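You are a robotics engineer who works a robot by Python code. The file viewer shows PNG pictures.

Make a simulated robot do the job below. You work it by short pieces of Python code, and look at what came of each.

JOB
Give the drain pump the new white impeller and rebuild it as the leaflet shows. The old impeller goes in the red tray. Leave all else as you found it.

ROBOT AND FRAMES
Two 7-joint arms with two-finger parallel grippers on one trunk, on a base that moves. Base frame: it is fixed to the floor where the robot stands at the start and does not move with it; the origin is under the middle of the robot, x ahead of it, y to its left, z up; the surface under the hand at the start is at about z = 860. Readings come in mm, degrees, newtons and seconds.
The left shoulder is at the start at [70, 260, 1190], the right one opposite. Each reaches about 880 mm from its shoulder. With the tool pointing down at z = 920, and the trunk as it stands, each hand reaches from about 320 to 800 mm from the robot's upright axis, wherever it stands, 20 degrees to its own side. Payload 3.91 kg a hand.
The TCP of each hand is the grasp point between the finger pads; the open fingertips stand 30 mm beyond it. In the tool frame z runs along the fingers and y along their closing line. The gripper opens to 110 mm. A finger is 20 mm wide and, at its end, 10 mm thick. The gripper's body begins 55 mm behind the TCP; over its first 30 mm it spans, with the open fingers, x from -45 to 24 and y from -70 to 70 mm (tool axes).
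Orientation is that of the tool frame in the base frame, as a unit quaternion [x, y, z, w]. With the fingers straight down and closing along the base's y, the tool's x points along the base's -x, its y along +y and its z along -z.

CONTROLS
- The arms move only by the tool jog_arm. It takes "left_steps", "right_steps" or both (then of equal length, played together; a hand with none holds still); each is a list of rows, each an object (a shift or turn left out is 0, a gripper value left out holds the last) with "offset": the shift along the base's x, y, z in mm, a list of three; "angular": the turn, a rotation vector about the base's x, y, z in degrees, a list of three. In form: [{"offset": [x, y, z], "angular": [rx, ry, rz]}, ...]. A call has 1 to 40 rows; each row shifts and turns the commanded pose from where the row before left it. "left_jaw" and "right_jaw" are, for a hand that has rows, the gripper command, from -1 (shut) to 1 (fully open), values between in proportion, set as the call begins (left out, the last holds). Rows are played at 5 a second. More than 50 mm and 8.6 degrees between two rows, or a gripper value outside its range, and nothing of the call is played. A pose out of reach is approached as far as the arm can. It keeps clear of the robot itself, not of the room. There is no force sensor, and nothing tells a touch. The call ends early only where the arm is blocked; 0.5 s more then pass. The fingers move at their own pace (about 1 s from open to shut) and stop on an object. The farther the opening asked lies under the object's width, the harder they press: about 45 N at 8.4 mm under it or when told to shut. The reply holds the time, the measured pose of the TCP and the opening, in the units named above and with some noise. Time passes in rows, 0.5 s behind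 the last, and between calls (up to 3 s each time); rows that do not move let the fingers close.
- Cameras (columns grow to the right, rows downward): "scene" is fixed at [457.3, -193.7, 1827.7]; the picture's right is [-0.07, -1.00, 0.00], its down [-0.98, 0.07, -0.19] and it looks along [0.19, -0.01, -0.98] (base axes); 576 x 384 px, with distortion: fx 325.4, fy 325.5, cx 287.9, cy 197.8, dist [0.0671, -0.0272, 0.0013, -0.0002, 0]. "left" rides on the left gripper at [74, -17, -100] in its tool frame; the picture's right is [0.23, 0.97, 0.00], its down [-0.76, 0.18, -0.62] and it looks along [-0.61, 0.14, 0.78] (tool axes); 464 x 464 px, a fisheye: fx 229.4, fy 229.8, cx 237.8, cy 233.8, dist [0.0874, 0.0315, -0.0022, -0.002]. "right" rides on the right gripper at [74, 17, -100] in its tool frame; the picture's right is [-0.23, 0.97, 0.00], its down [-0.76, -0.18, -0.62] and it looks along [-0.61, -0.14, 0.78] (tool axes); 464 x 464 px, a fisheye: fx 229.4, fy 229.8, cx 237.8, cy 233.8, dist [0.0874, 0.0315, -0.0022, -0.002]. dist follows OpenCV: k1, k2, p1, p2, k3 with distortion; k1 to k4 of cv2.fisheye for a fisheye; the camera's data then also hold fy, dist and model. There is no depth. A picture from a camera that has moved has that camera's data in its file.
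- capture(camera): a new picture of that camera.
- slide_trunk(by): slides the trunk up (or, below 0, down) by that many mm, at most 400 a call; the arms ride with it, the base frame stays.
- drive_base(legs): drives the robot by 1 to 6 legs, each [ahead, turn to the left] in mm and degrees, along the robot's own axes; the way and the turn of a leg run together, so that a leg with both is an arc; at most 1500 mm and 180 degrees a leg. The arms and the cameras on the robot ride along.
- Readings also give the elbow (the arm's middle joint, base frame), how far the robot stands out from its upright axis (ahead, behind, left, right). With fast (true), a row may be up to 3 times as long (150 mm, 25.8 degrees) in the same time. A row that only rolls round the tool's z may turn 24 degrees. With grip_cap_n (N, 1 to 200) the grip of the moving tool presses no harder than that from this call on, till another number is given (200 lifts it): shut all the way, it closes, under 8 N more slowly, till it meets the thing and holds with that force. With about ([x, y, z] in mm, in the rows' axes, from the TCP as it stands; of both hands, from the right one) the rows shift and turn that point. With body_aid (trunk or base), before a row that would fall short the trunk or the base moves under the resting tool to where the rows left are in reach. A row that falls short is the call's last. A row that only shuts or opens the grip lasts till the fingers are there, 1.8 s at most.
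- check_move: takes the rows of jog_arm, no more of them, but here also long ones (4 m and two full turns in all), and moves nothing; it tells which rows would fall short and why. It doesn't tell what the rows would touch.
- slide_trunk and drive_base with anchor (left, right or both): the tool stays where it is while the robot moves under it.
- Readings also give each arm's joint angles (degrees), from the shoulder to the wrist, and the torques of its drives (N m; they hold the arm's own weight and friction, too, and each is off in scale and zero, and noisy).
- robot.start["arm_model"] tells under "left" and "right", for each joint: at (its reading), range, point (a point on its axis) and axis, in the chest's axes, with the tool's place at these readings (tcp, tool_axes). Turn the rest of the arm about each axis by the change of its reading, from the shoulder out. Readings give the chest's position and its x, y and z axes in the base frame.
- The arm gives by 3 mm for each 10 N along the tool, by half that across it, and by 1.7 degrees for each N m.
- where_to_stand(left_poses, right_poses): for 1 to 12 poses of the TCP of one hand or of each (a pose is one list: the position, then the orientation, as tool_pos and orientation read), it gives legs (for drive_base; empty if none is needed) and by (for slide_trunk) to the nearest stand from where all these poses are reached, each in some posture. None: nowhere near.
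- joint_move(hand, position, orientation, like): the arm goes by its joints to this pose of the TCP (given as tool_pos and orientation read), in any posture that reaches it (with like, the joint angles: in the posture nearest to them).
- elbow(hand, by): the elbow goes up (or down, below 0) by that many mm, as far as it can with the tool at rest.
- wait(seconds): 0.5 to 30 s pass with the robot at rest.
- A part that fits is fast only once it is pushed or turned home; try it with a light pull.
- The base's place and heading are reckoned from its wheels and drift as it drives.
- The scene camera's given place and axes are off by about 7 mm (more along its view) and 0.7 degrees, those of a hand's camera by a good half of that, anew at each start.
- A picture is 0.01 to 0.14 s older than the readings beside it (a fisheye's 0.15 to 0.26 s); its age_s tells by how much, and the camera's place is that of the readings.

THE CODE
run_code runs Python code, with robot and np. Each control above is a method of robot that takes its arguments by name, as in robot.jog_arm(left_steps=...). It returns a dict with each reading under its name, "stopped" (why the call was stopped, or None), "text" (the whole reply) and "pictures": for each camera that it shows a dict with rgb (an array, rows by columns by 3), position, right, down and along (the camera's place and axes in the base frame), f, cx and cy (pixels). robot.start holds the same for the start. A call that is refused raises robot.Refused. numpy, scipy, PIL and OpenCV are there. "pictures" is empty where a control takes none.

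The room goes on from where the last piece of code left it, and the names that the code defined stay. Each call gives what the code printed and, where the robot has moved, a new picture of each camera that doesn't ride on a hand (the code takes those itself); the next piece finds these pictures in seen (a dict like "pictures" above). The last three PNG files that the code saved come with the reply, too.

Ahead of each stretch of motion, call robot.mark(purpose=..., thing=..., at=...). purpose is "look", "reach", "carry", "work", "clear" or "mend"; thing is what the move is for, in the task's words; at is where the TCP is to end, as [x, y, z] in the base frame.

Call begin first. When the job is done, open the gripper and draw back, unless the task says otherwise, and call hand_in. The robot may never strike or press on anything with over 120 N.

Request:
begin()

```text
The code runs in /workdir/runs/start0.
time: 0.0
left_tool_pos: [386.5, 36.8, 1083.3]
left_orientation: [0.0, 1.0, 0.0, 0.0]
left_opening: 109.8
left_joint angles: [123.0, 7.3, -95.8, 119.4, -71.7, 27.5, -155.1]
left_joint torques: [18.89, 1.88, 6.01, -3.52, -0.05, -0.12, 0.06]
left_elbow: [389.3, 278.5, 1394.6]
right_tool_pos: [401.5, -341.4, 1091.8]
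right_orientation: [0.0, 1.0, 0.0, 0.0]
right_opening: 110.1
right_joint angles: [-23.8, 142.5, 27.0, 129.7, -51.3, 29.3, 164.1]
right_joint torques: [12.67, 8.23, 3.29, -4.8, 0.22, -0.03, 0.08]
right_elbow: [219.5, -481.7, 1462.7]
trunk travel left (down, up): [-700.0, 240.0]
robot x, y, heading: [0.1, -2.2, 0.1]
stands out: [468.0, 284.0, 346.0, 559.0]
chest position: [-0.1, 0.4, 1190.3]
chest axes: [[1.0, 0.0, -0.0001], [0.0, 1.0, 0.0001], [0.0001, -0.0001, 1.0]]
at 0 s; pictures: scene
```

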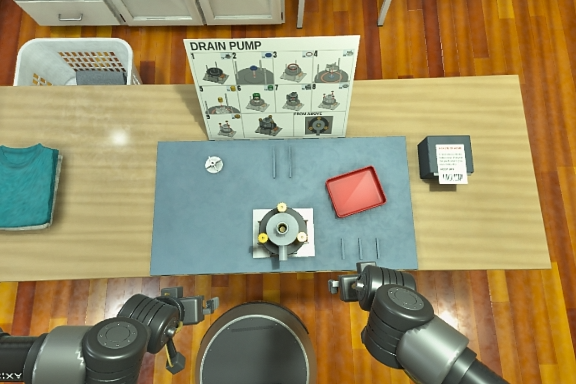

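```python
from PIL import Image
import cv2, json
print(robot.start.keys())
print(json.dumps(robot.start['arm_model'],default=str)[:3000])
pics={}
for c in ['scene','left','right']:
    r=robot.capture(camera=c)
    p=r['pictures'][c]
    pics[c]=p
    print(c,{k:v for k,v in p.items() if k!='rgb'})
im=Image.fromarray(pics['scene']['rgb'])
im.crop((170,25,380,150)).resize((1470,875),Image.LANCZOS).save('a.png')
im.crop((180,130,420,280)).resize((1440,900),Image.LANCZOS).save('b.png')
Image.fromarray(np.hstack([pics['left']['rgb'],pics['right']['rgb']])).resize((1856,928),Image.LANCZOS).save('c.png')
```

```text
dict_keys(['stopped', 'text', 'time', 'left_tool_pos', 'left_orientation', 'left_opening', 'left_joint angles', 'left_joint torques', 'left_elbow', 'right_tool_pos', 'right_orientation', 'right_opening', 'right_joint angles', 'right_joint torques', 'right_elbow', 'trunk travel left (down, up)', 'robot x, y, heading', 'stands out', 'chest position', 'chest axes', 'pictures', 'arm_model'])
{"left": {"at": [122.96, 7.3, -95.79, 119.37, -71.7, 27.54, -155.07], "range": [[-66.0, 170.0], [-23.0, 147.0], [-147.0, 147.0], [2.0, 144.0], [-84.0, 84.0], [-115.0, 115.0], [-172.0, 172.0]], "point": [[69.8, 188.0, 0.1], [69.8, 260.3, 0.0], [164.3, 274.8, 61.3], [389.7, 277.8, 203.8], [352.5, 52.2, 153.5], [385.0, 37.1, 84.8], [385.1, 37.1, 29.8]], "axis": [[0.0, -1.0, 0.0001], [-0.5441, 0.0001, 0.839], [-0.8322, -0.1272, -0.5397], [0.5306, 0.1, -0.8417], [-0.8042, 0.3731, -0.4626], [0.4209, 0.9071, 0.0001], [-0.0003, 0.0, 1.0]], "slides": [false, false, false, false, false, false, false], "tcp": [385.1, 37.1, -105.2], "tool_axes": [[-1.0, -0.0008, -0.0003], [-0.0008, 1.0, 0.0], [0.0003, 0.0, -1.0]]}, "right": {"at": [-23.84, 142.46, 26.99, 129.69, -51.27, 29.32, 164.12], "range":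 [[-66.0, 170.0], [-23.0, 147.0], [-147.0, 147.0], [2.0, 144.0], [-84.0, 84.0], [-115.0, 115.0], [-172.0, 172.0]], "point": [[69.8, -187.6, 0.1], [69.8, -260.0, 0.1], [106.2, -329.1, 82.5], [219.8, -479.3, 271.3], [363.8, -332.2, 159.9], [400.3, -342.6, 92.3], [400.3, -342.6, 37.3]], "axis": [[0.0, -1.0, 0.0001], [-0.9148, 0.0001, 0.404], [0.3203, -0.6092, 0.7255], [-0.1959, 0.7067, 0.6799], [0.8384, -0.2389, 0.4899], [0.2742, 0.9617, -0.0003], [0.0002, -0.0003, -1.0]], "slides": [false, false, false, false, false, false, false], "tcp": [400.4, -342.7, -97.7], "tool_axes": [[-1.0, 0.0006, -0.0002], [0.0006, 1.0, -0.0003], [0.0002, -0.0003, -1.0]]}}
scene {'position': array([ 457.3, -193.7, 1827.7]), 'right': array([-0.0746, -0.9972,  0.    ]), 'down': array([-0.9783,  0.0732, -0.1937]), 'along': array([ 0.1932, -0.0145, -0.9811]), 'f': 325.4, 'cx': 287.9, 'cy': 197.8, 'fy': 325.5, 'dist': array([ 0.0671, -0.0272,  0.0013, -0.0002,  0.    ]), 'model': 'radial', 'age_s': 0.106}
left {'position': array([ 312.5,   21. , 1186.1]), 'right': array([-2.288e-01,  9.735e-01, -1.000e-04]), 'down': array([0.7611, 0.1789, 0.6235]), 'along': array([ 0.607 ,  0.1426, -0.7818]), 'f': 229.4, 'cx': 237.8, 'cy': 233.8, 'fy': 229.8, 'dist': array([ 0.0874,  0.0315, -0.0022, -0.002 ]), 'model': 'fisheye', 'age_s': 0.226}
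right {'position': array([ 327.1, -326.8, 1193.2]), 'right': array([2.286e-01, 9.735e-01, 3.000e-04]), 'down': array([ 0.7624, -0.1792,  0.6218]), 'along': array([ 0.6054, -0.1419, -0.7832]), 'f': 229.4, 'cx': 237.8, 'cy': 233.8, 'fy': 229.8, 'dist': array([ 0.0874,  0.0315, -0.0022, -0.002 ]), 'model': 'fisheye', 'age_s': 0.191}
at 0 s; pictures: a.png, b.png, c.png
```

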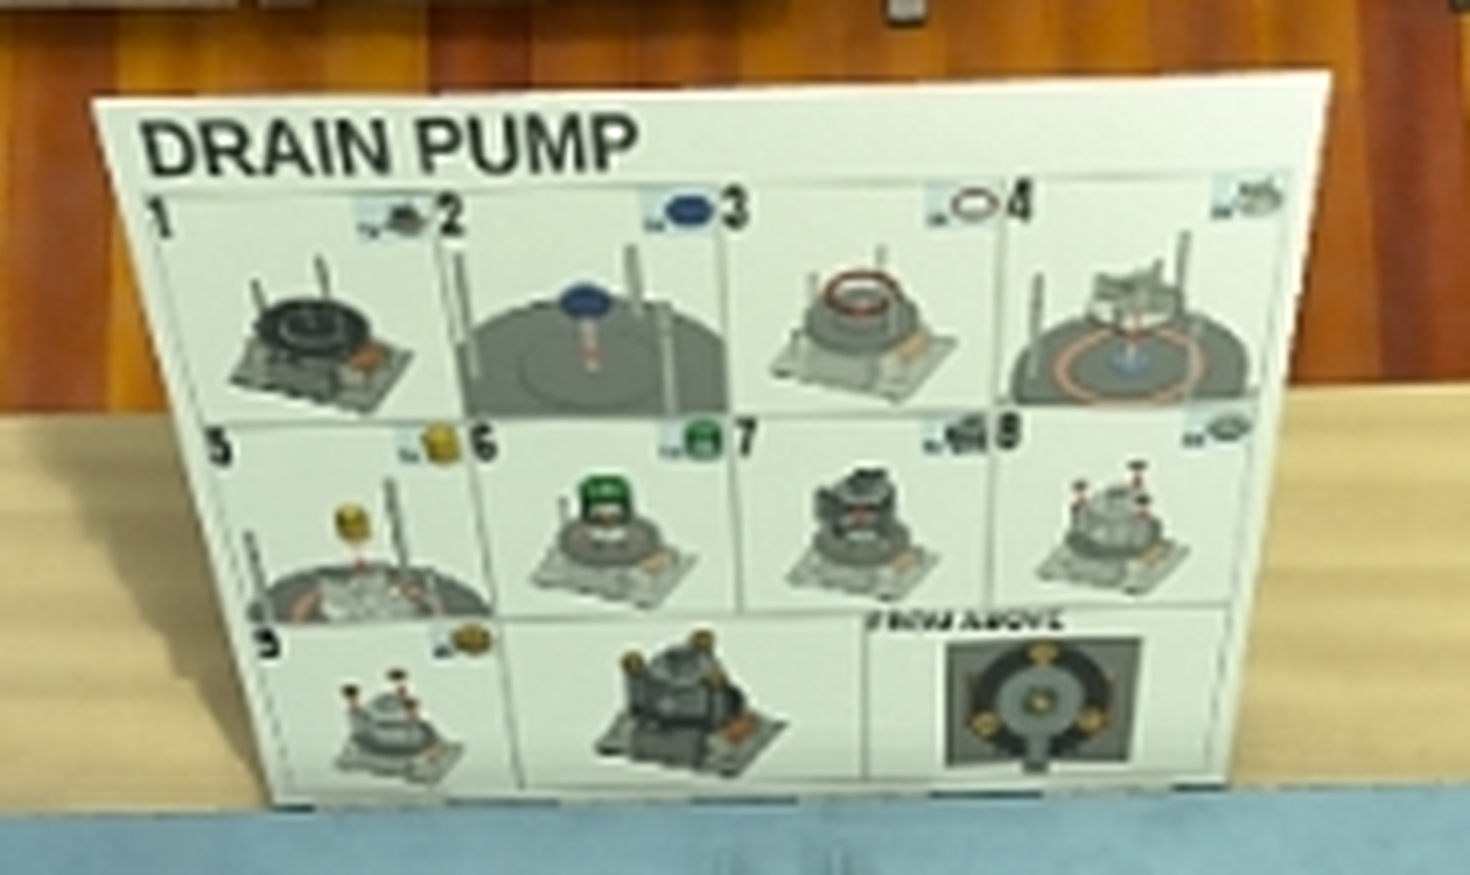

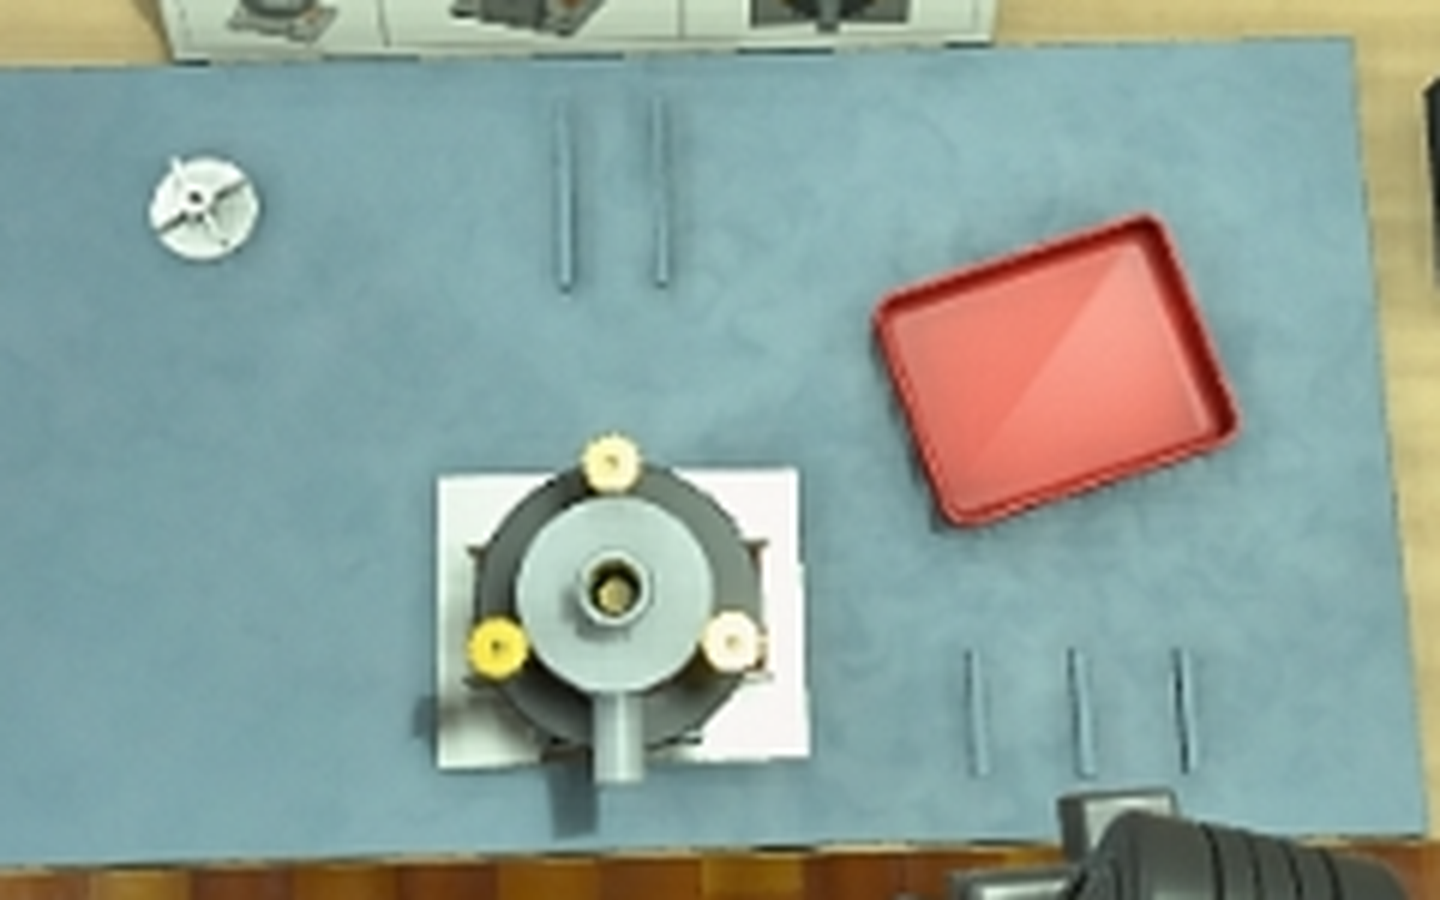

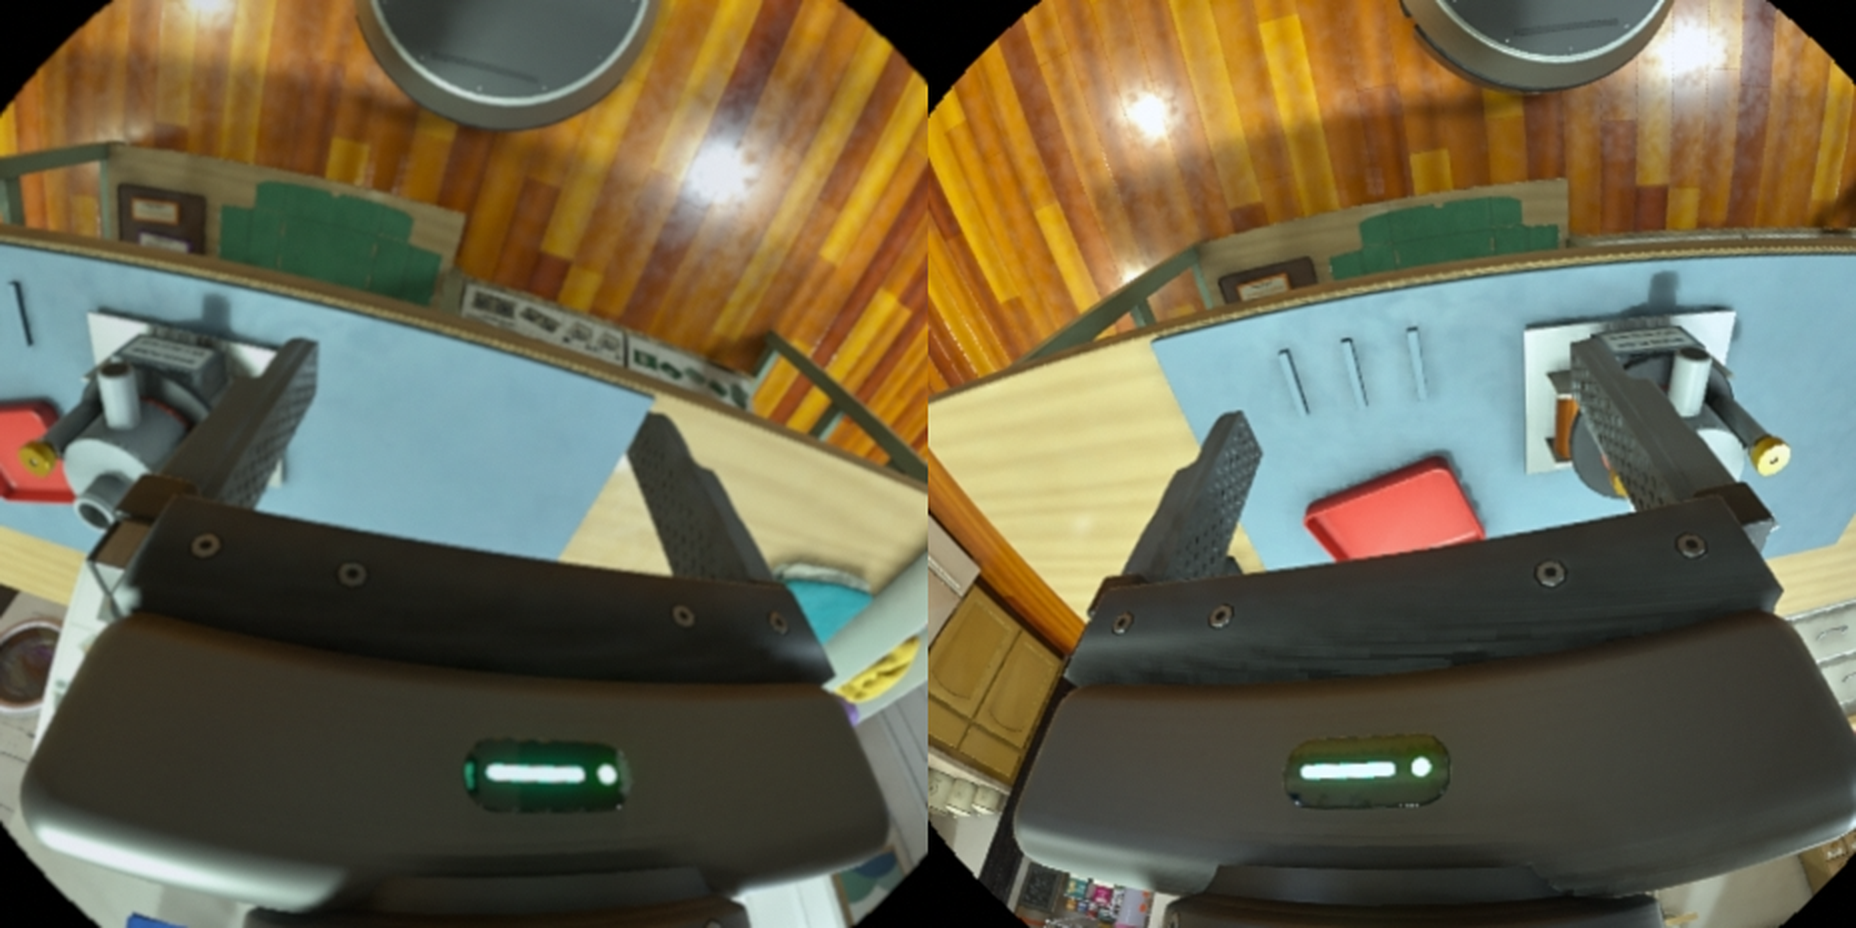

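```python
from scipy.spatial.transform import Rotation as Rot
def cap(c,n=1):
    ps=[robot.capture(camera=c) for i in range(n)]
    p=dict(ps[-1]['pictures'][c])
    p['rgb']=np.mean([q['pictures'][c]['rgb'].astype(float) for q in ps],0)
    for k in ['position','right','down','along']:
        p[k]=np.mean([q['pictures'][c][k] for q in ps],0)
    p['read']=[{k:v for k,v in q.items() if k not in('pictures','text')} for q in ps]
    return p
def Rc(p):
    M=np.array([p['right'],p['down'],p['along']],float)
    U,_,Vt=np.linalg.svd(M); return U@Vt
def Kc(p): return np.array([[p['f'],0,p['cx']],[0,p['fy'],p['cy']],[0,0,1.]])
def proj(p,X):
    X=np.asarray(X,float); sh=X.shape[:-1]
    Y=(X.reshape(-1,3)-p['position'])@Rc(p).T
    d=p['dist']
    if p['model']=='fisheye':
        r=np.hypot(Y[:,0],Y[:,1])+1e-12; th=np.arctan2(r,Y[:,2])
        td=th*(1+d[0]*th**2+d[1]*th**4+d[2]*th**6+d[3]*th**8)
        x=Y[:,0]/r*td; y=Y[:,1]/r*td
    else:
        a=Y[:,0]/Y[:,2]; b=Y[:,1]/Y[:,2]; r2=a*a+b*b
        k=1+d[0]*r2+d[1]*r2**2+d[4]*r2**3
        x=a*k+2*d[2]*a*b+d[3]*(r2+2*a*a); y=b*k+d[2]*(r2+2*b*b)+2*d[3]*a*b
    return np.stack([p['f']*x+p['cx'],p['fy']*y+p['cy']],-1).reshape(sh+(2,))
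def ray(p,uv):
    uv=np.asarray(uv,float); sh=uv.shape[:-1]; u=uv.reshape(-1,2)
    d=p['dist']
    if p['model']=='fisheye':
        x=(u[:,0]-p['cx'])/p['f']; y=(u[:,1]-p['cy'])/p['fy']; td=np.hypot(x,y)+1e-12; th=td.copy()
        for i in range(20):
            fv=th*(1+d[0]*th**2+d[1]*th**4+d[2]*th**6+d[3]*th**8)-td
            th-=fv/(1+3*d[0]*th**2+5*d[1]*th**4+7*d[2]*th**6+9*d[3]*th**8)
        v=np.stack([np.sin(th)*x/td,np.sin(th)*y/td,np.cos(th)],-1)
    else:
        n=cv2.undistortPoints(u.reshape(-1,1,2),Kc(p),np.array(d)).reshape(-1,2)
        v=np.c_[n,np.ones(len(n))]; v/=np.linalg.norm(v,axis=1)[:,None]
    return (v@Rc(p)).reshape(sh+(3,))
def onz(p,uv,z):
    v=ray(p,uv); t=(z-p['position'][2])/v[...,2]
    return p['position']+v*t[...,None]
def tri(obs):
    A=np.zeros((3,3));b=np.zeros(3)
    for p,uv in obs:
        v=ray(p,uv); M=np.eye(3)-np.outer(v,v); A+=M; b+=M@p['position']
    X=np.linalg.solve(A,b)
    return X,[np.round(proj(p,X)-np.array(uv),2) for p,uv in obs]
def u8(a): return np.clip(a,0,255).astype(np.uint8)
def zoom(p,box,s,name=None,grid=10,gamma=1.0):
    x0,y0,x1,y1=box
    xs=x0+(np.arange(int((x1-x0)*s)))/s; ys=y0+(np.arange(int((y1-y0)*s)))/s
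    mx,my=np.meshgrid(xs,ys)
    im=cv2.remap(p['rgb'].astype(np.float32),mx.astype(np.float32),my.astype(np.float32),cv2.INTER_CUBIC)
    im=u8(255*(np.clip(im,0,255)/255)**gamma).copy()
    if grid:
        for x in range(int(np.ceil(x0/grid))*grid,int(x1),grid):
            X=int(round((x-x0)*s)); cv2.line(im,(X,0),(X,8),(255,0,255),1); cv2.putText(im,str(x),(X-10,20),0,0.38,(255,0,255),1)
        for y in range(int(np.ceil(y0/grid))*grid,int(y1),grid):
            Y=int(round((y-y0)*s)); cv2.line(im,(0,Y),(8,Y),(255,0,255),1); cv2.putText(im,str(y),(10,Y+4),0,0.38,(255,0,255),1)
    if name: Image.fromarray(im).save(name)
    return im
def warp(p,X):
    uv=proj(p,X).astype(np.float32)
    return cv2.remap(p['rgb'].astype(np.float32),uv[...,0],uv[...,1],cv2.INTER_CUBIC)
def topview(p,z,xr,yr,s,name=None,grid=20,gamma=1.0):
    xs=xr[1]-np.arange(int((xr[1]-xr[0])*s))/s; ys=yr[1]-np.arange(int((yr[1]-yr[0])*s))/s
    Y,X=np.meshgrid(ys,xs)
    im=warp(p,np.stack([X,Y,np.full_like(X,z)],-1))
    im=u8(255*(np.clip(im,0,255)/255)**gamma).copy()
    if grid:
        for x in range(int(np.ceil(xr[0]/grid))*grid,int(xr[1]),grid):
            r=int(round((xr[1]-x)*s)); cv2.line(im,(0,r),(8,r),(255,0,255),1); cv2.putText(im,str(x),(10,r+4),0,0.38,(255,0,255),1)
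        for y in range(int(np.ceil(yr[0]/grid))*grid,int(yr[1]),grid):
            c=int(round((yr[1]-y)*s)); cv2.line(im,(c,0),(c,8),(255,0,255),1); cv2.putText(im,str(y),(c-12,20),0,0.38,(255,0,255),1)
    if name: Image.fromarray(im).save(name)
    return im
S0=cap('scene',12); L0=cap('left',8); R0=cap('right',8)
print(S0['read'][-1]['time'])
zoom(S0,(410,125,485,195),14,'a.png')
topview(S0,860,(380,860),(-620,240),1.7,'b.png',grid=50)
a=zoom(L0,(0,140,160,290),6,gamma=0.8); b=zoom(R0,(285,130,445,280),6,gamma=0.8)
Image.fromarray(np.hstack([a,b])).save('c.png')
```

```text
Traceback (most recent call last):
  File "code2", line 80, in <module>
    print(S0['read'][-1]['time'])
          ~~~~~~~~~~~~~~^^^^^^^^
KeyError: 'time'
at 0 s; pictures: none, as the robot has not moved
```

```python
print(S0['read'][-1])
zoom(S0,(410,125,485,195),14,'a.png')
topview(S0,860,(380,860),(-620,240),1.7,'b.png',grid=50)
a=zoom(L0,(0,140,160,290),6,gamma=0.8); b=zoom(R0,(285,130,445,280),6,gamma=0.8)
Image.fromarray(np.hstack([a,b])).save('c.png')
```

```text
{'stopped': None, 'taken': ''}
at 0 s; pictures: a.png, b.png, c.png
```

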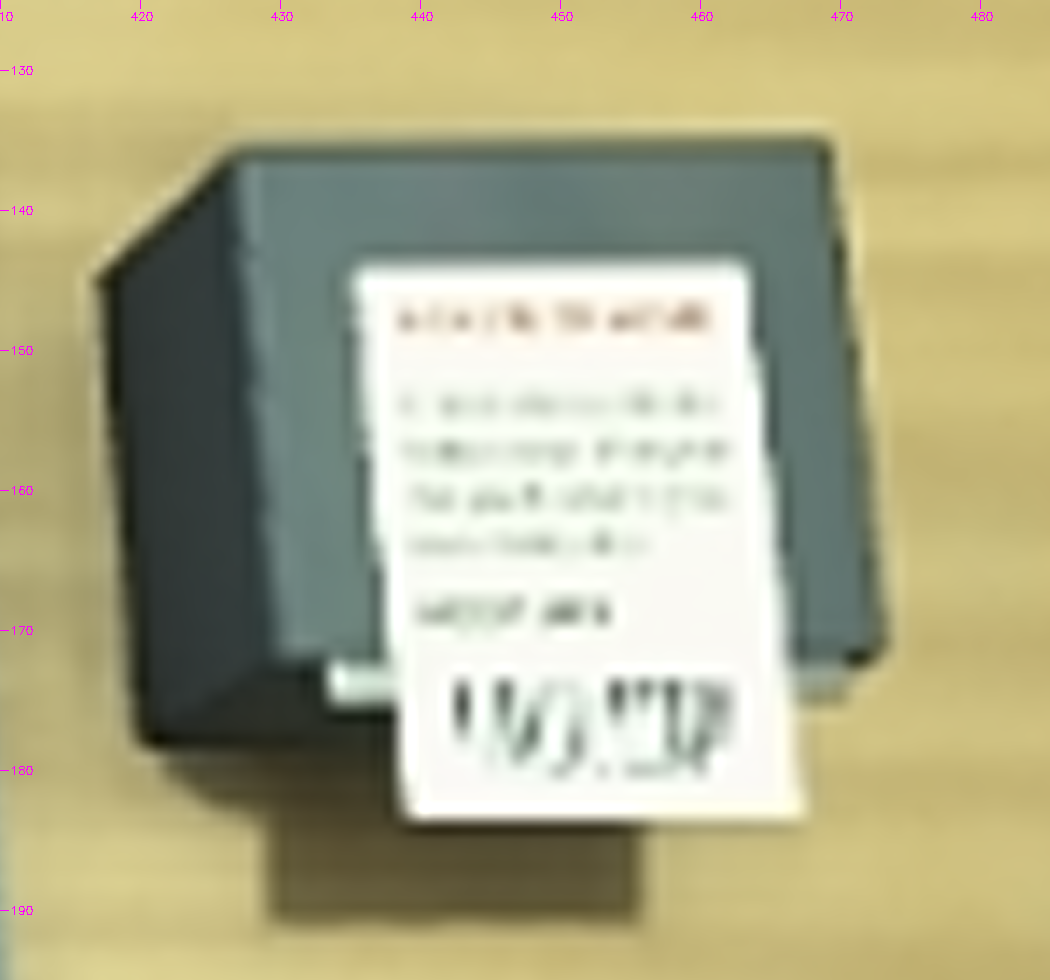

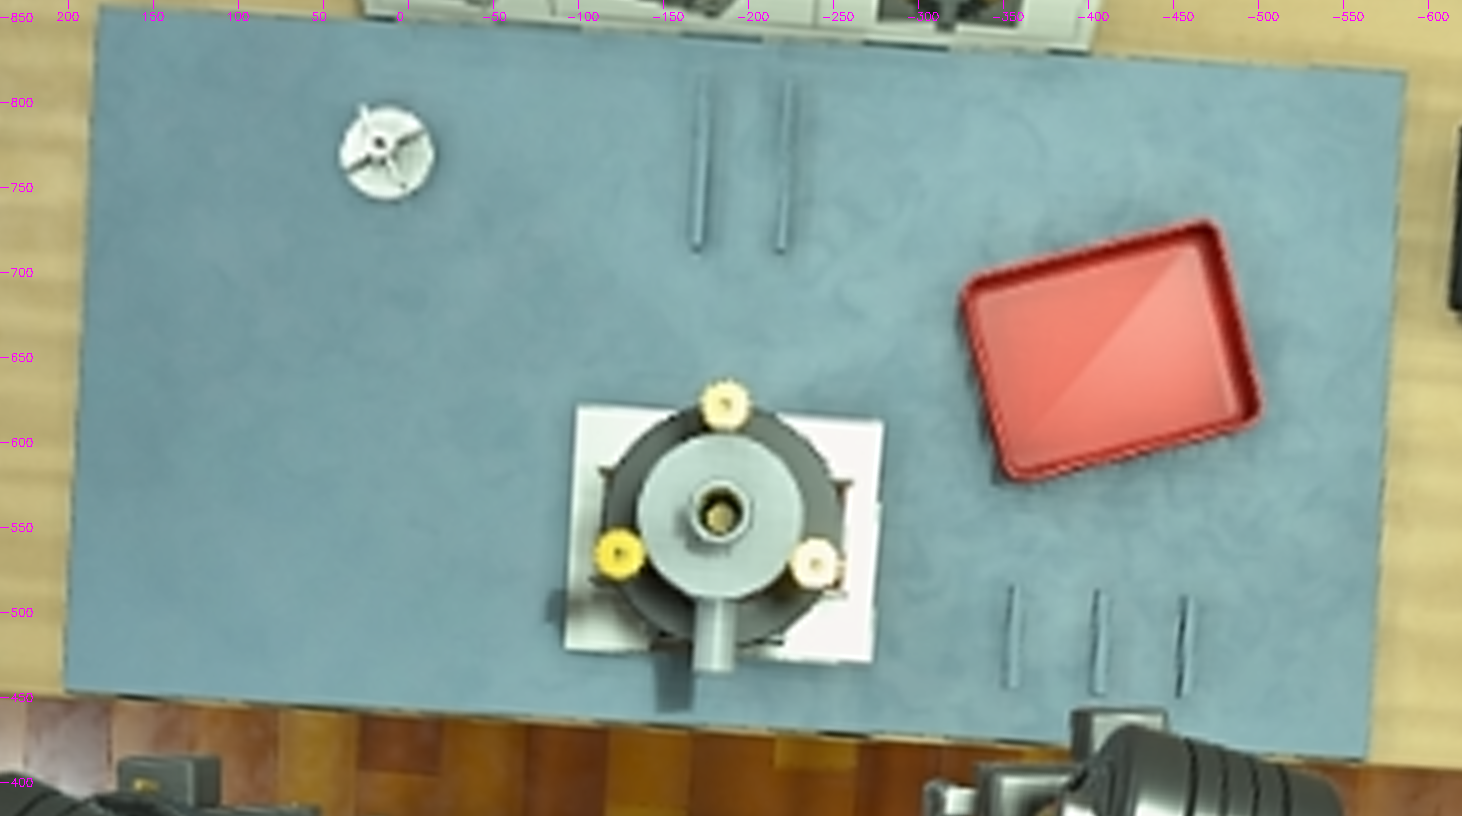

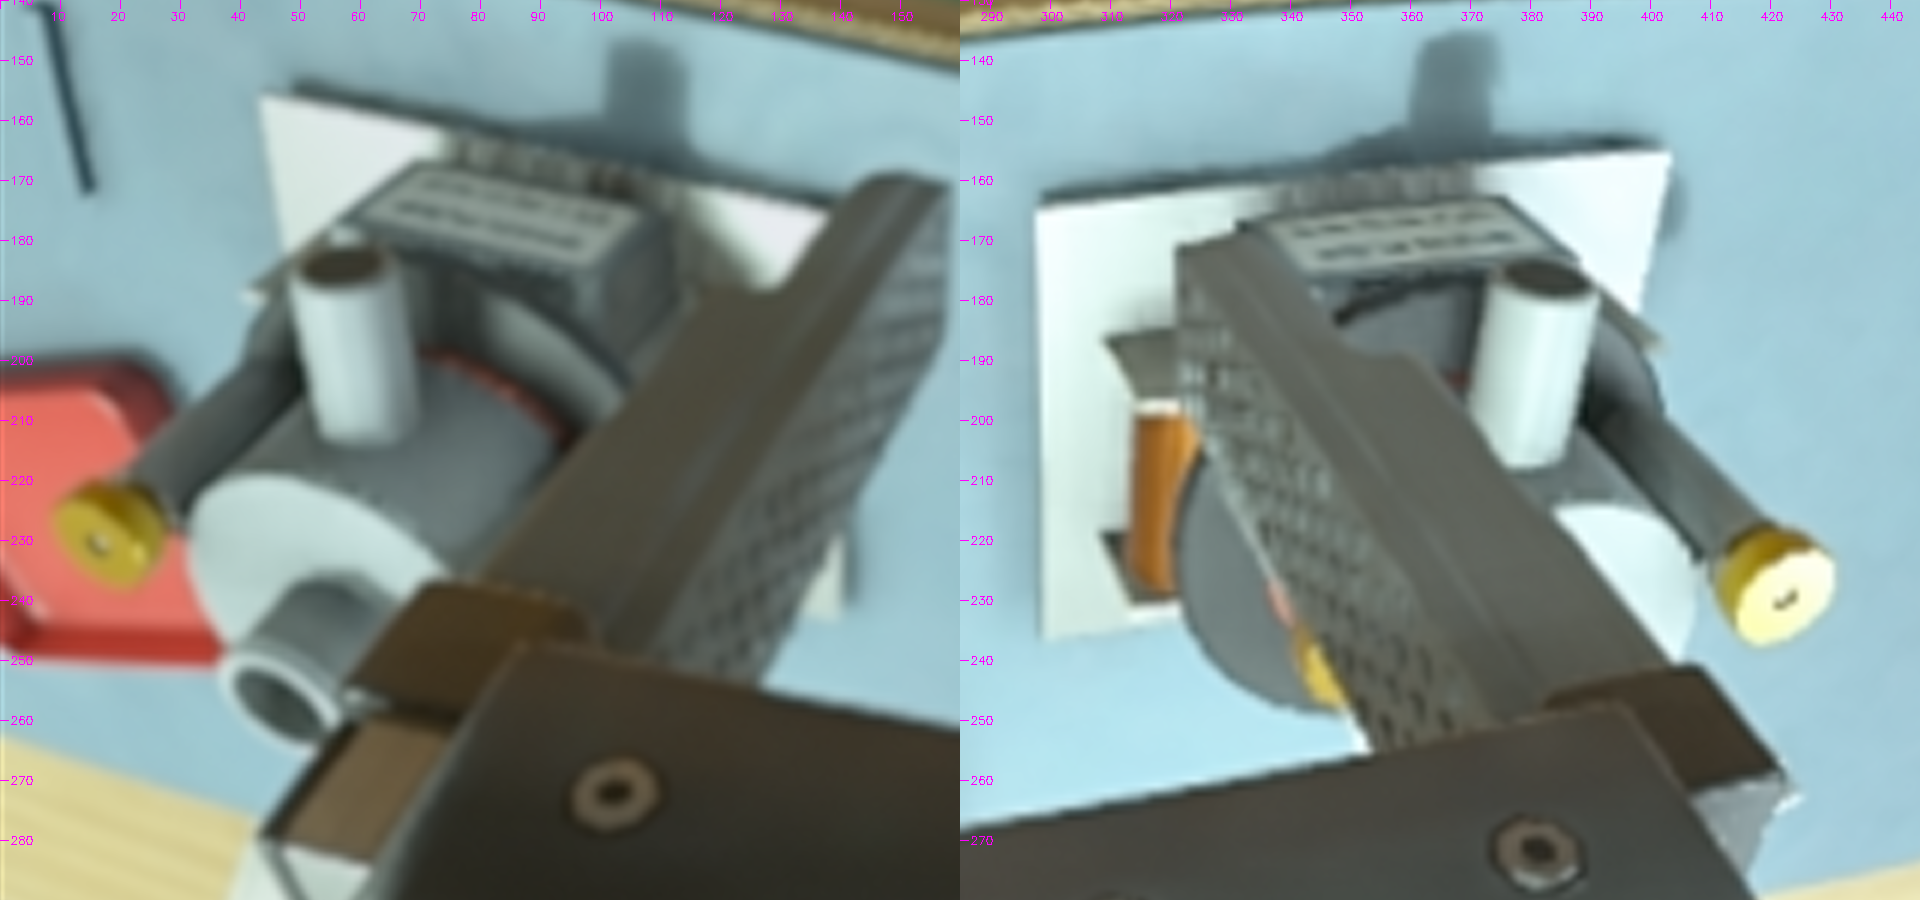

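```python
# leaflet corners
c=np.array([[170+93/7-.5,25+100/7-.5],[170+1332/7-.5,25+70/7-.5],[170+1228/7-.5,25+785/7-.5],[170+275/7-.5,25+808/7-.5]])
B=onz(S0,c[2:],860); print(B,np.linalg.norm(B[0]-B[1]))
W=np.linalg.norm(B[0]-B[1])
for z in range(1000,1200,20):
    T=onz(S0,c[:2],z); print(z,T.round(),np.linalg.norm(T[0]-T[1]))
from scipy.optimize import brentq
zt=brentq(lambda z:np.linalg.norm(np.diff(onz(S0,c[:2],z),axis=0))-W,900,1300)
T=onz(S0,c[:2],zt)
LF=np.array([T[0],T[1],B[0],B[1]]); print(LF)
def leaf(p,name,w=1600,LF=LF,box=(0,0,1,1)):
    H=np.linalg.norm(LF[0]-LF[3]); W=np.linalg.norm(LF[0]-LF[1])
    h=int(w*H*(box[3]-box[1])/(W*(box[2]-box[0])))
    u,v=np.meshgrid(np.linspace(box[0],box[2],w),np.linspace(box[1],box[3],h)); u=u[...,None]; v=v[...,None]
    X=(1-v)*((1-u)*LF[0]+u*LF[1])+v*((1-u)*LF[3]+u*LF[2])
    im=u8(warp(p,X)); 
    if name: Image.fromarray(im).save(name)
    return im
leaf(S0,'a.png',1400)
zoom(S0,(245,195,322,268),14,'b.png',grid=5)
```

```text
[[ 829.48124633 -400.9243877   860.        ]
 [ 850.11995783   24.71605026  860.        ]] 426.14051536349825
1000 [[1097.   55. 1000.]
 [1075. -444. 1000.]] 499.2465600542057
1020 [[1082.   49. 1020.]
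 [1060. -438. 1020.]] 487.183093579536
1040 [[1066.   43. 1040.]
 [1045. -432. 1040.]] 475.1196271048663
1060 [[1051.   37. 1060.]
 [1030. -426. 1060.]] 463.0561606301966
1080 [[1035.   31. 1080.]
 [1015. -420. 1080.]] 450.992694155527
1100 [[1020.   25. 1100.]
 [1000. -414. 1100.]] 438.9292276808572
1120 [[1005.   19. 1120.]
 [ 985. -408. 1120.]] 426.8657612061876
1140 [[ 989.   13. 1140.]
 [ 970. -402. 1140.]] 414.80229473151786
1160 [[ 974.    7. 1160.]
 [ 955. -395. 1160.]] 402.73882825684814
1180 [[ 9.58e+02  1.00e+00  1.18e+03]
 [ 9.40e+02 -3.89e+02  1.18e+03]] 390.67536178217847
[[1003.61339428   18.48510549 1121.20238382]
 [ 984.35749694 -407.22013203 1121.20238382]
 [ 829.48124633 -400.9243877   860.        ]
 [ 850.11995783   24.71605026  860.        ]]
at 0 s; pictures: a.png, b.png
```

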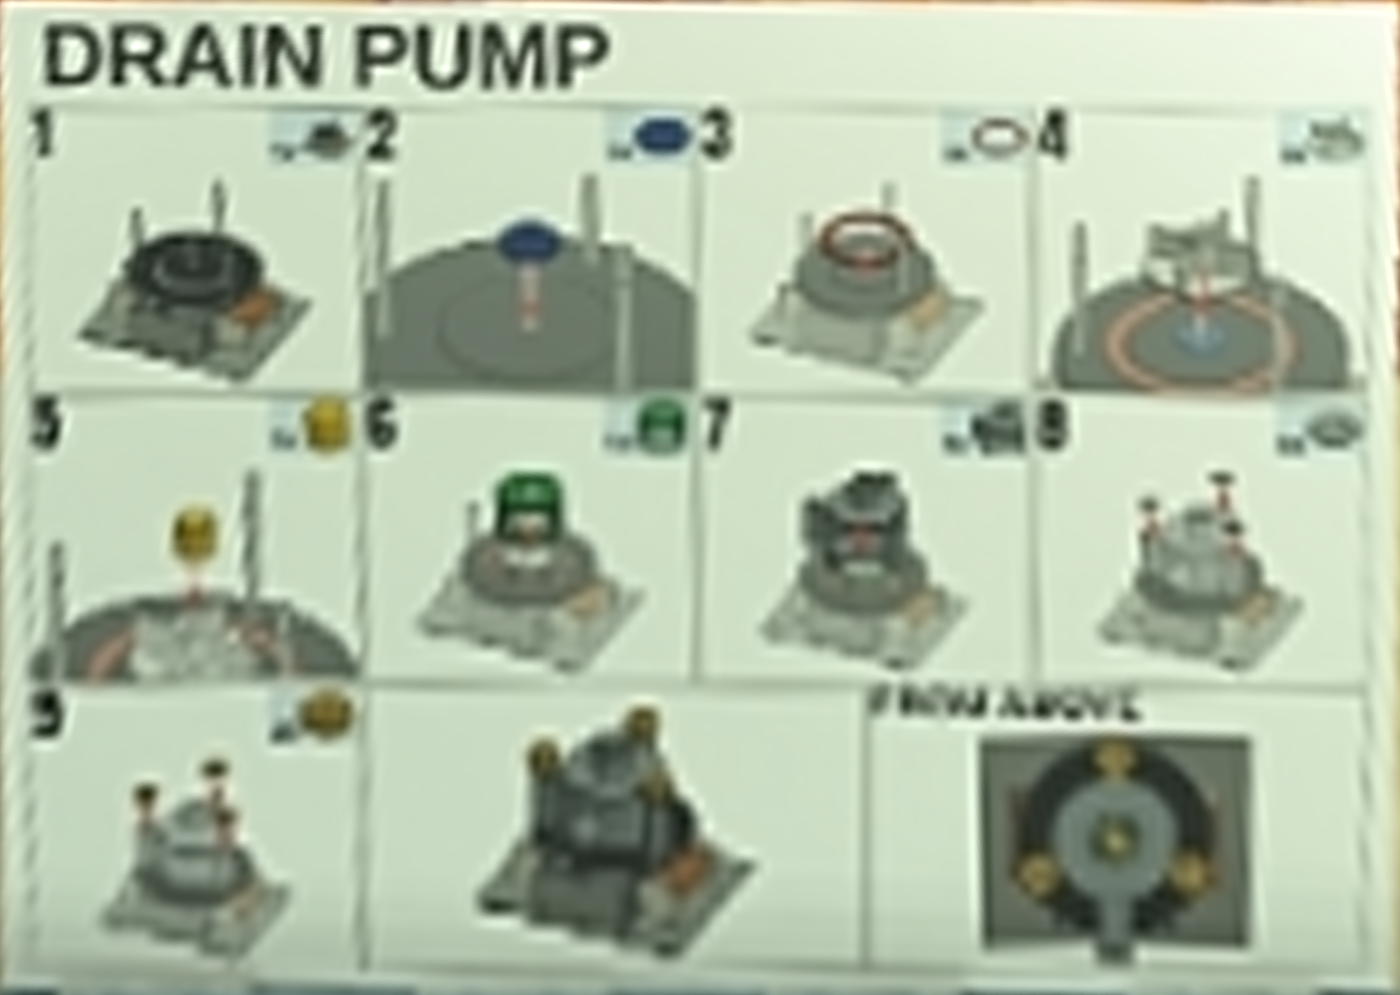

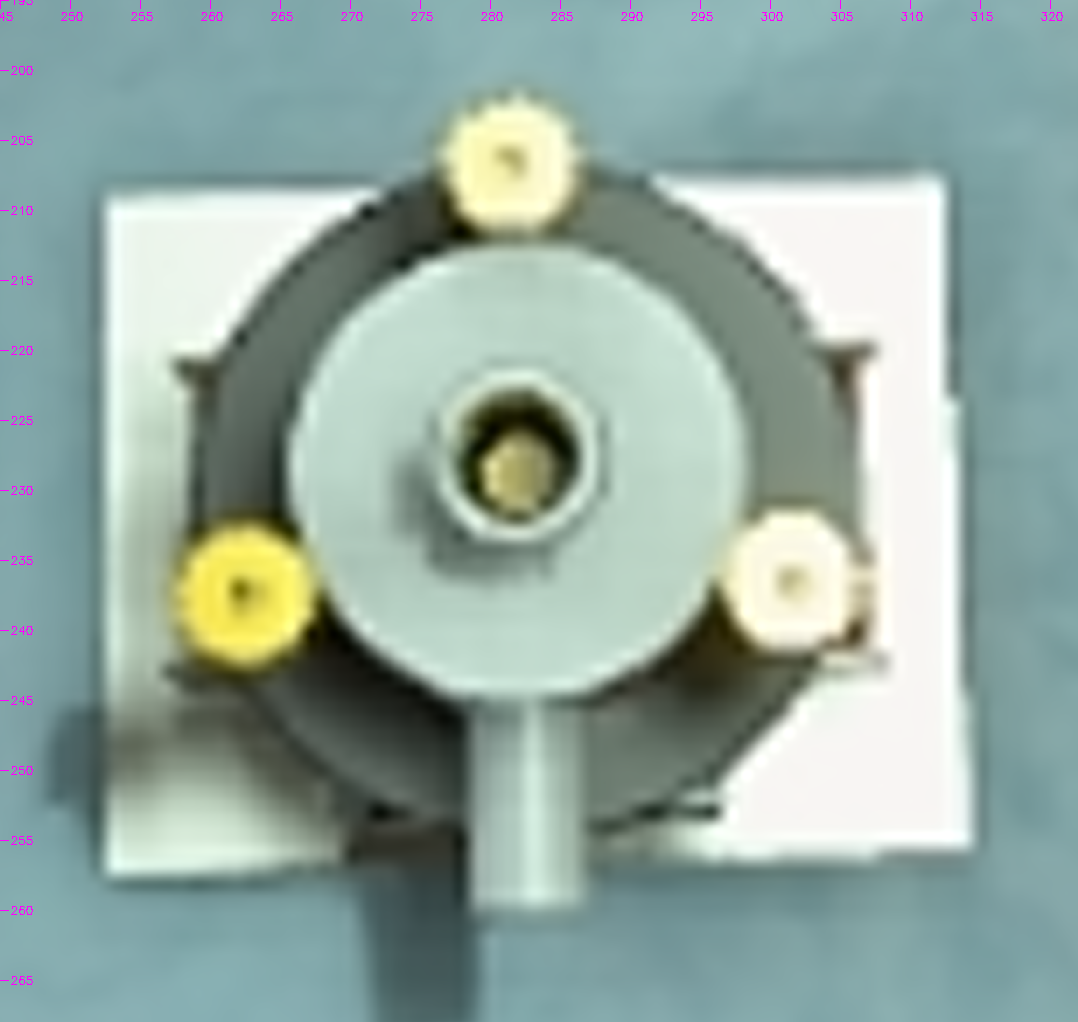

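```python
np.set_printoptions(precision=2,suppress=True,linewidth=160)
print('nutR',tri([(S0,(301.4,236.4)),(L0,(16.3,230.3))]))
print('nutL',tri([(S0,(262.4,237.2)),(R0,(422.7,229.7))]))
print('outlet',tri([(S0,(282.6,259.8)),(L0,(57.2,184.3)),(R0,(381,176.5))]))
print('plate NR',tri([(S0,(314.4,255.7)),(L0,(43.3,155.7)),(R0,(297.5,164.8))]))
print('plate NR',tri([(L0,(43.3,155.7)),(R0,(297.5,164.8))]))
print('plate NL',tri([(S0,(252.5,257.6)),(R0,(403.3,155))]))
print('plate FR',tri([(S0,(312.4,207.6)),(R0,(298.5,236.3))]))
print('inlet',tri([(S0,(282,227.5)),(L0,(47,256.5))]))
for uv in [(281.5,206.5),(262.4,237.2),(301.4,236.4),(282,227.5)]: print(onz(S0,uv,1005))
zoom(R0,(90,140,300,290),6,'a.png')
zoom(S0,(195,140,305,185),14,'b.png')
zoom(S0,(325,225,395,275),14,'c.png')
```

```text
nutR (array([ 519.66, -231.95,  997.02]), [array([-0.32, -0.35]), array([-0.64, -0.66])])
nutL (array([ 524.17, -134.12,  998.59]), [array([ 0.06, -0.07]), array([ 0.13, -0.12])])
outlet (array([ 465.58, -179.56,  954.08]), [array([-0.31, -0.32]), array([-0.56, -0.98]), array([0.02, 0.3 ])])
plate NR (array([ 470.51, -269.38,  869.66]), [array([-0.75, -0.06]), array([-0.49, -0.94]), array([-0.79,  0.96])])
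plate NR (array([ 470.43, -267.95,  870.08]), [array([ 0.04, -0.8 ]), array([0.2 , 0.84])])
plate NL (array([478.4 , -93.57, 874.7 ]), [array([ 0.07, -0.1 ]), array([ 0.13, -0.17])])
plate FR (array([ 610.9 , -277.92,  867.42]), [array([-0.24,  0.11]), array([-0.37,  0.21])])
inlet (array([ 545.17, -183.94, 1006.77]), [array([-0.56, -0.47]), array([-1.05, -0.95])])
[ 597.86 -187.78 1005.  ]
[ 523.5  -134.42 1005.  ]
[ 518.14 -232.32 1005.  ]
[ 544.08 -185.25 1005.  ]
at 0 s; pictures: a.png, b.png, c.png
```

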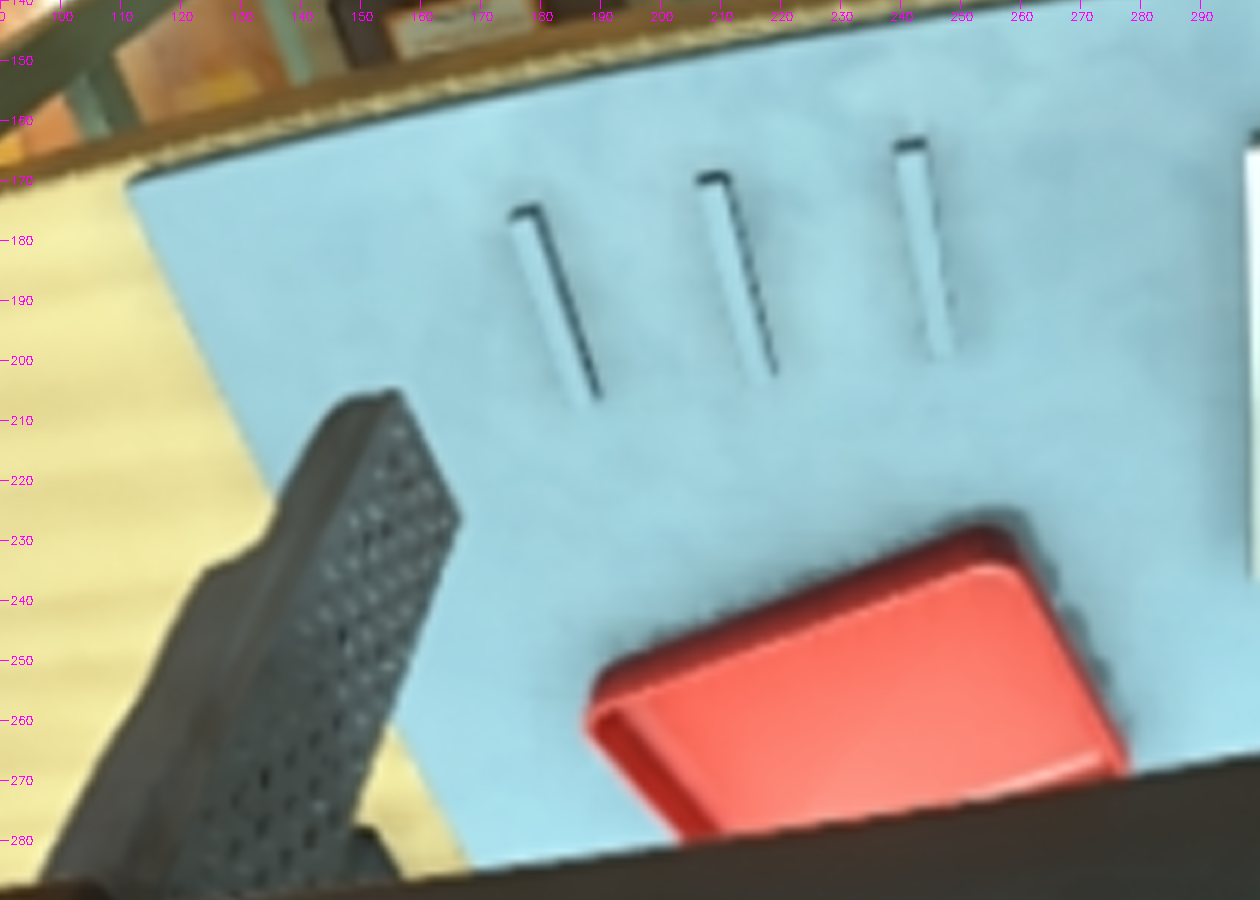

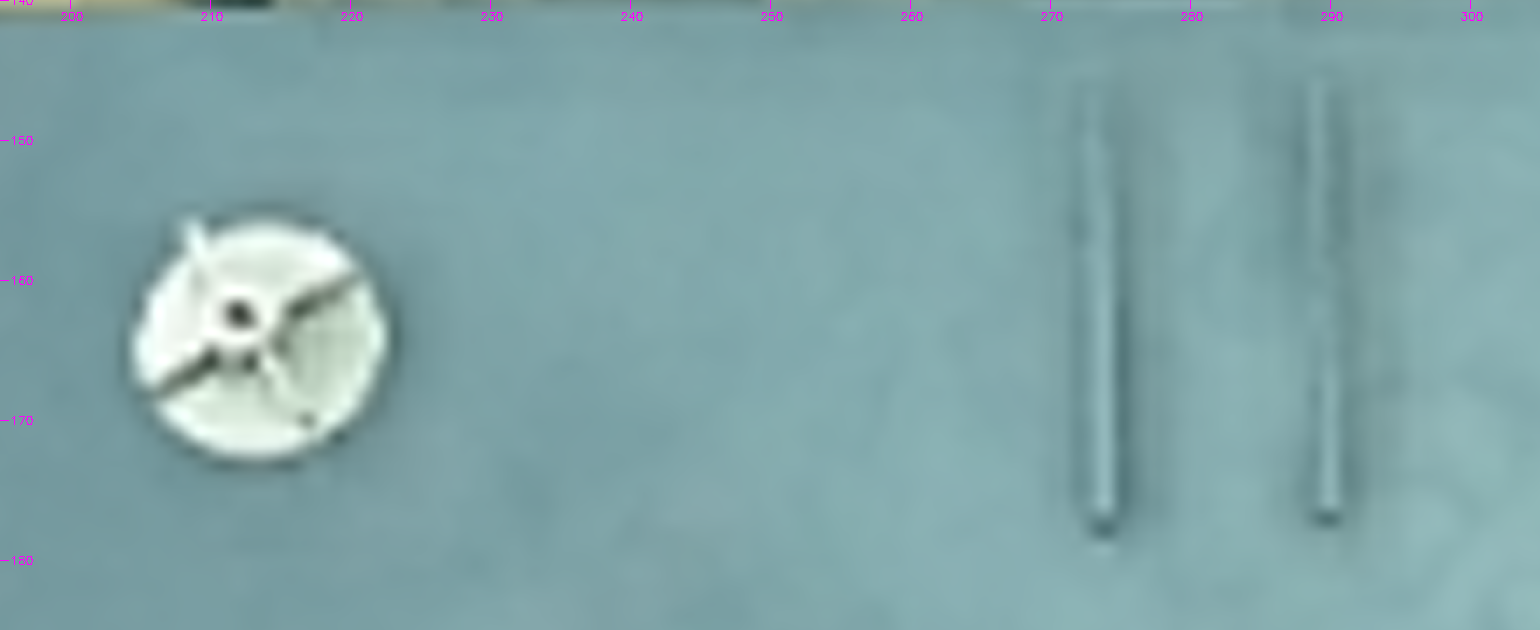

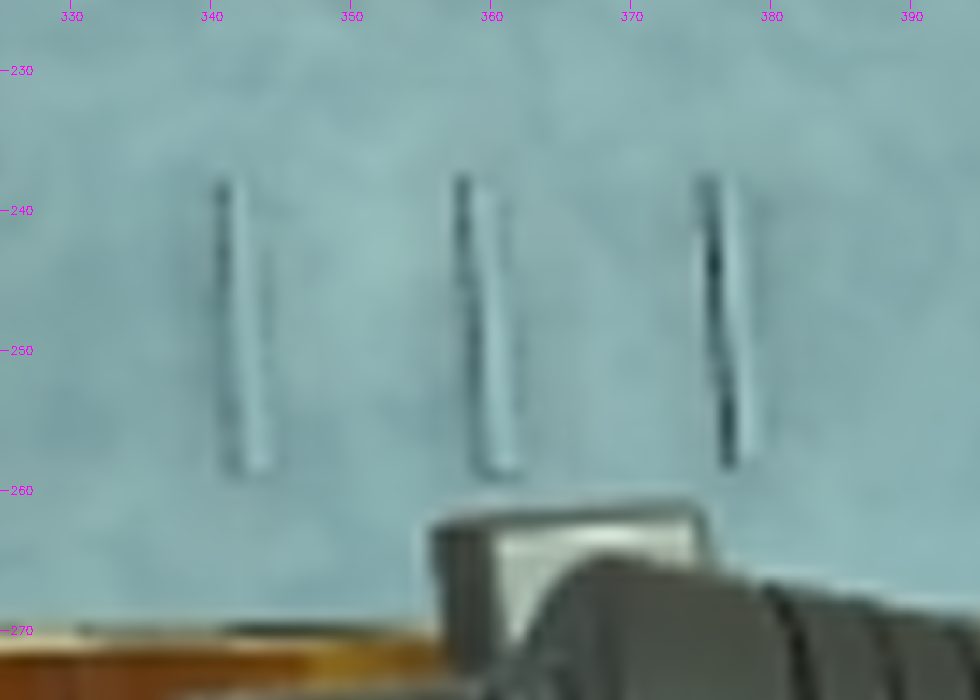

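```python
for c in ['left','right']:
    P=[];A=[]
    for i in range(6):
        r=robot.capture(camera=c); p=r['pictures'][c]; P.append(p['position']);A.append(p['along'])
    print(c,np.array(P),np.array(A)*100)
print(r['text'])
print([m for m in dir(robot) if not m.startswith('_')])
r=robot.check_move(right_steps=[{'offset':[118,109,-20]},{'offset':[0,0,-55]}])
print(r)
print(robot.start['text'])
```

```text
left [[ 312.5   21.  1186.1]
 [ 312.5   21.  1186.1]
 [ 312.5   21.  1186.1]
 [ 312.5   21.  1186.1]
 [ 312.5   21.  1186.1]
 [ 312.5   21.  1186.1]] [[ 60.7   14.26 -78.18]
 [ 60.7   14.26 -78.18]
 [ 60.7   14.26 -78.18]
 [ 60.7   14.26 -78.18]
 [ 60.7   14.26 -78.18]
 [ 60.7   14.26 -78.18]]
right [[ 327.1 -326.8 1193.2]
 [ 327.1 -326.8 1193.2]
 [ 327.1 -326.8 1193.2]
 [ 327.1 -326.8 1193.2]
 [ 327.1 -326.8 1193.2]
 [ 327.1 -326.8 1193.2]] [[ 60.54 -14.19 -78.32]
 [ 60.54 -14.19 -78.32]
 [ 60.54 -14.19 -78.32]
 [ 60.54 -14.19 -78.32]
 [ 60.54 -14.19 -78.32]
 [ 60.54 -14.19 -78.32]]
taken
['Refused', 'start']
{'stopped': None, 'text': 'right hand would fall short: row 1, 2 (row 1: joint 2, 5 at its end (1 is at the shoulder); short by 18.0 mm and 0.0 degrees; another posture of the arm reaches the last pose; with body_aid the robot looks for a place from which the rows are in reach)', 'right hand would fall short': 'row 1, 2 (row 1: joint 2, 5 at its end (1 is at the shoulder); short by 18.0 mm and 0.0 degrees; another posture of the arm reaches the last pose; with body_aid the robot looks for a place from which the rows are in reach)', 'pictures': {}}
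time: 0.0
left_tool_pos: [386.5, 36.8, 1083.3]
left_orientation: [0.0, 1.0, 0.0, 0.0]
left_opening: 109.8
left_joint angles: [123.0, 7.3, -95.8, 119.4, -71.7, 27.5, -155.1]
left_joint torques: [18.89, 1.88, 6.01, -3.52, -0.05, -0.12, 0.06]
left_elbow: [389.3, 278.5, 1394.6]
right_tool_pos: [401.5, -341.4, 1091.8]
right_orientation: [0.0, 1.0, 0.0, 0.0]
right_opening: 110.1
right_joint angles: [-23.8, 142.5, 27.0, 129.7, -51.3, 29.3, 164.1]
right_joint torques: [12.67, 8.23, 3.29, -4.8, 0.22, -0.03, 0.08]
right_elbow: [219.5, -481.7, 1462.7]
trunk travel left (down, up): [-700.0, 240.0]
robot x, y, heading: [0.1, -2.2, 0.1]
stands out: [468.0, 284.0, 346.0, 559.0]
chest position: [-0.1, 0.4, 1190.3]
chest axes: [[1.0, 0.0, -0.0001], [0.0, 1.0, 0.0001], [0.0001, -0.0001, 1.0]]
at 0 s; pictures: scene
```

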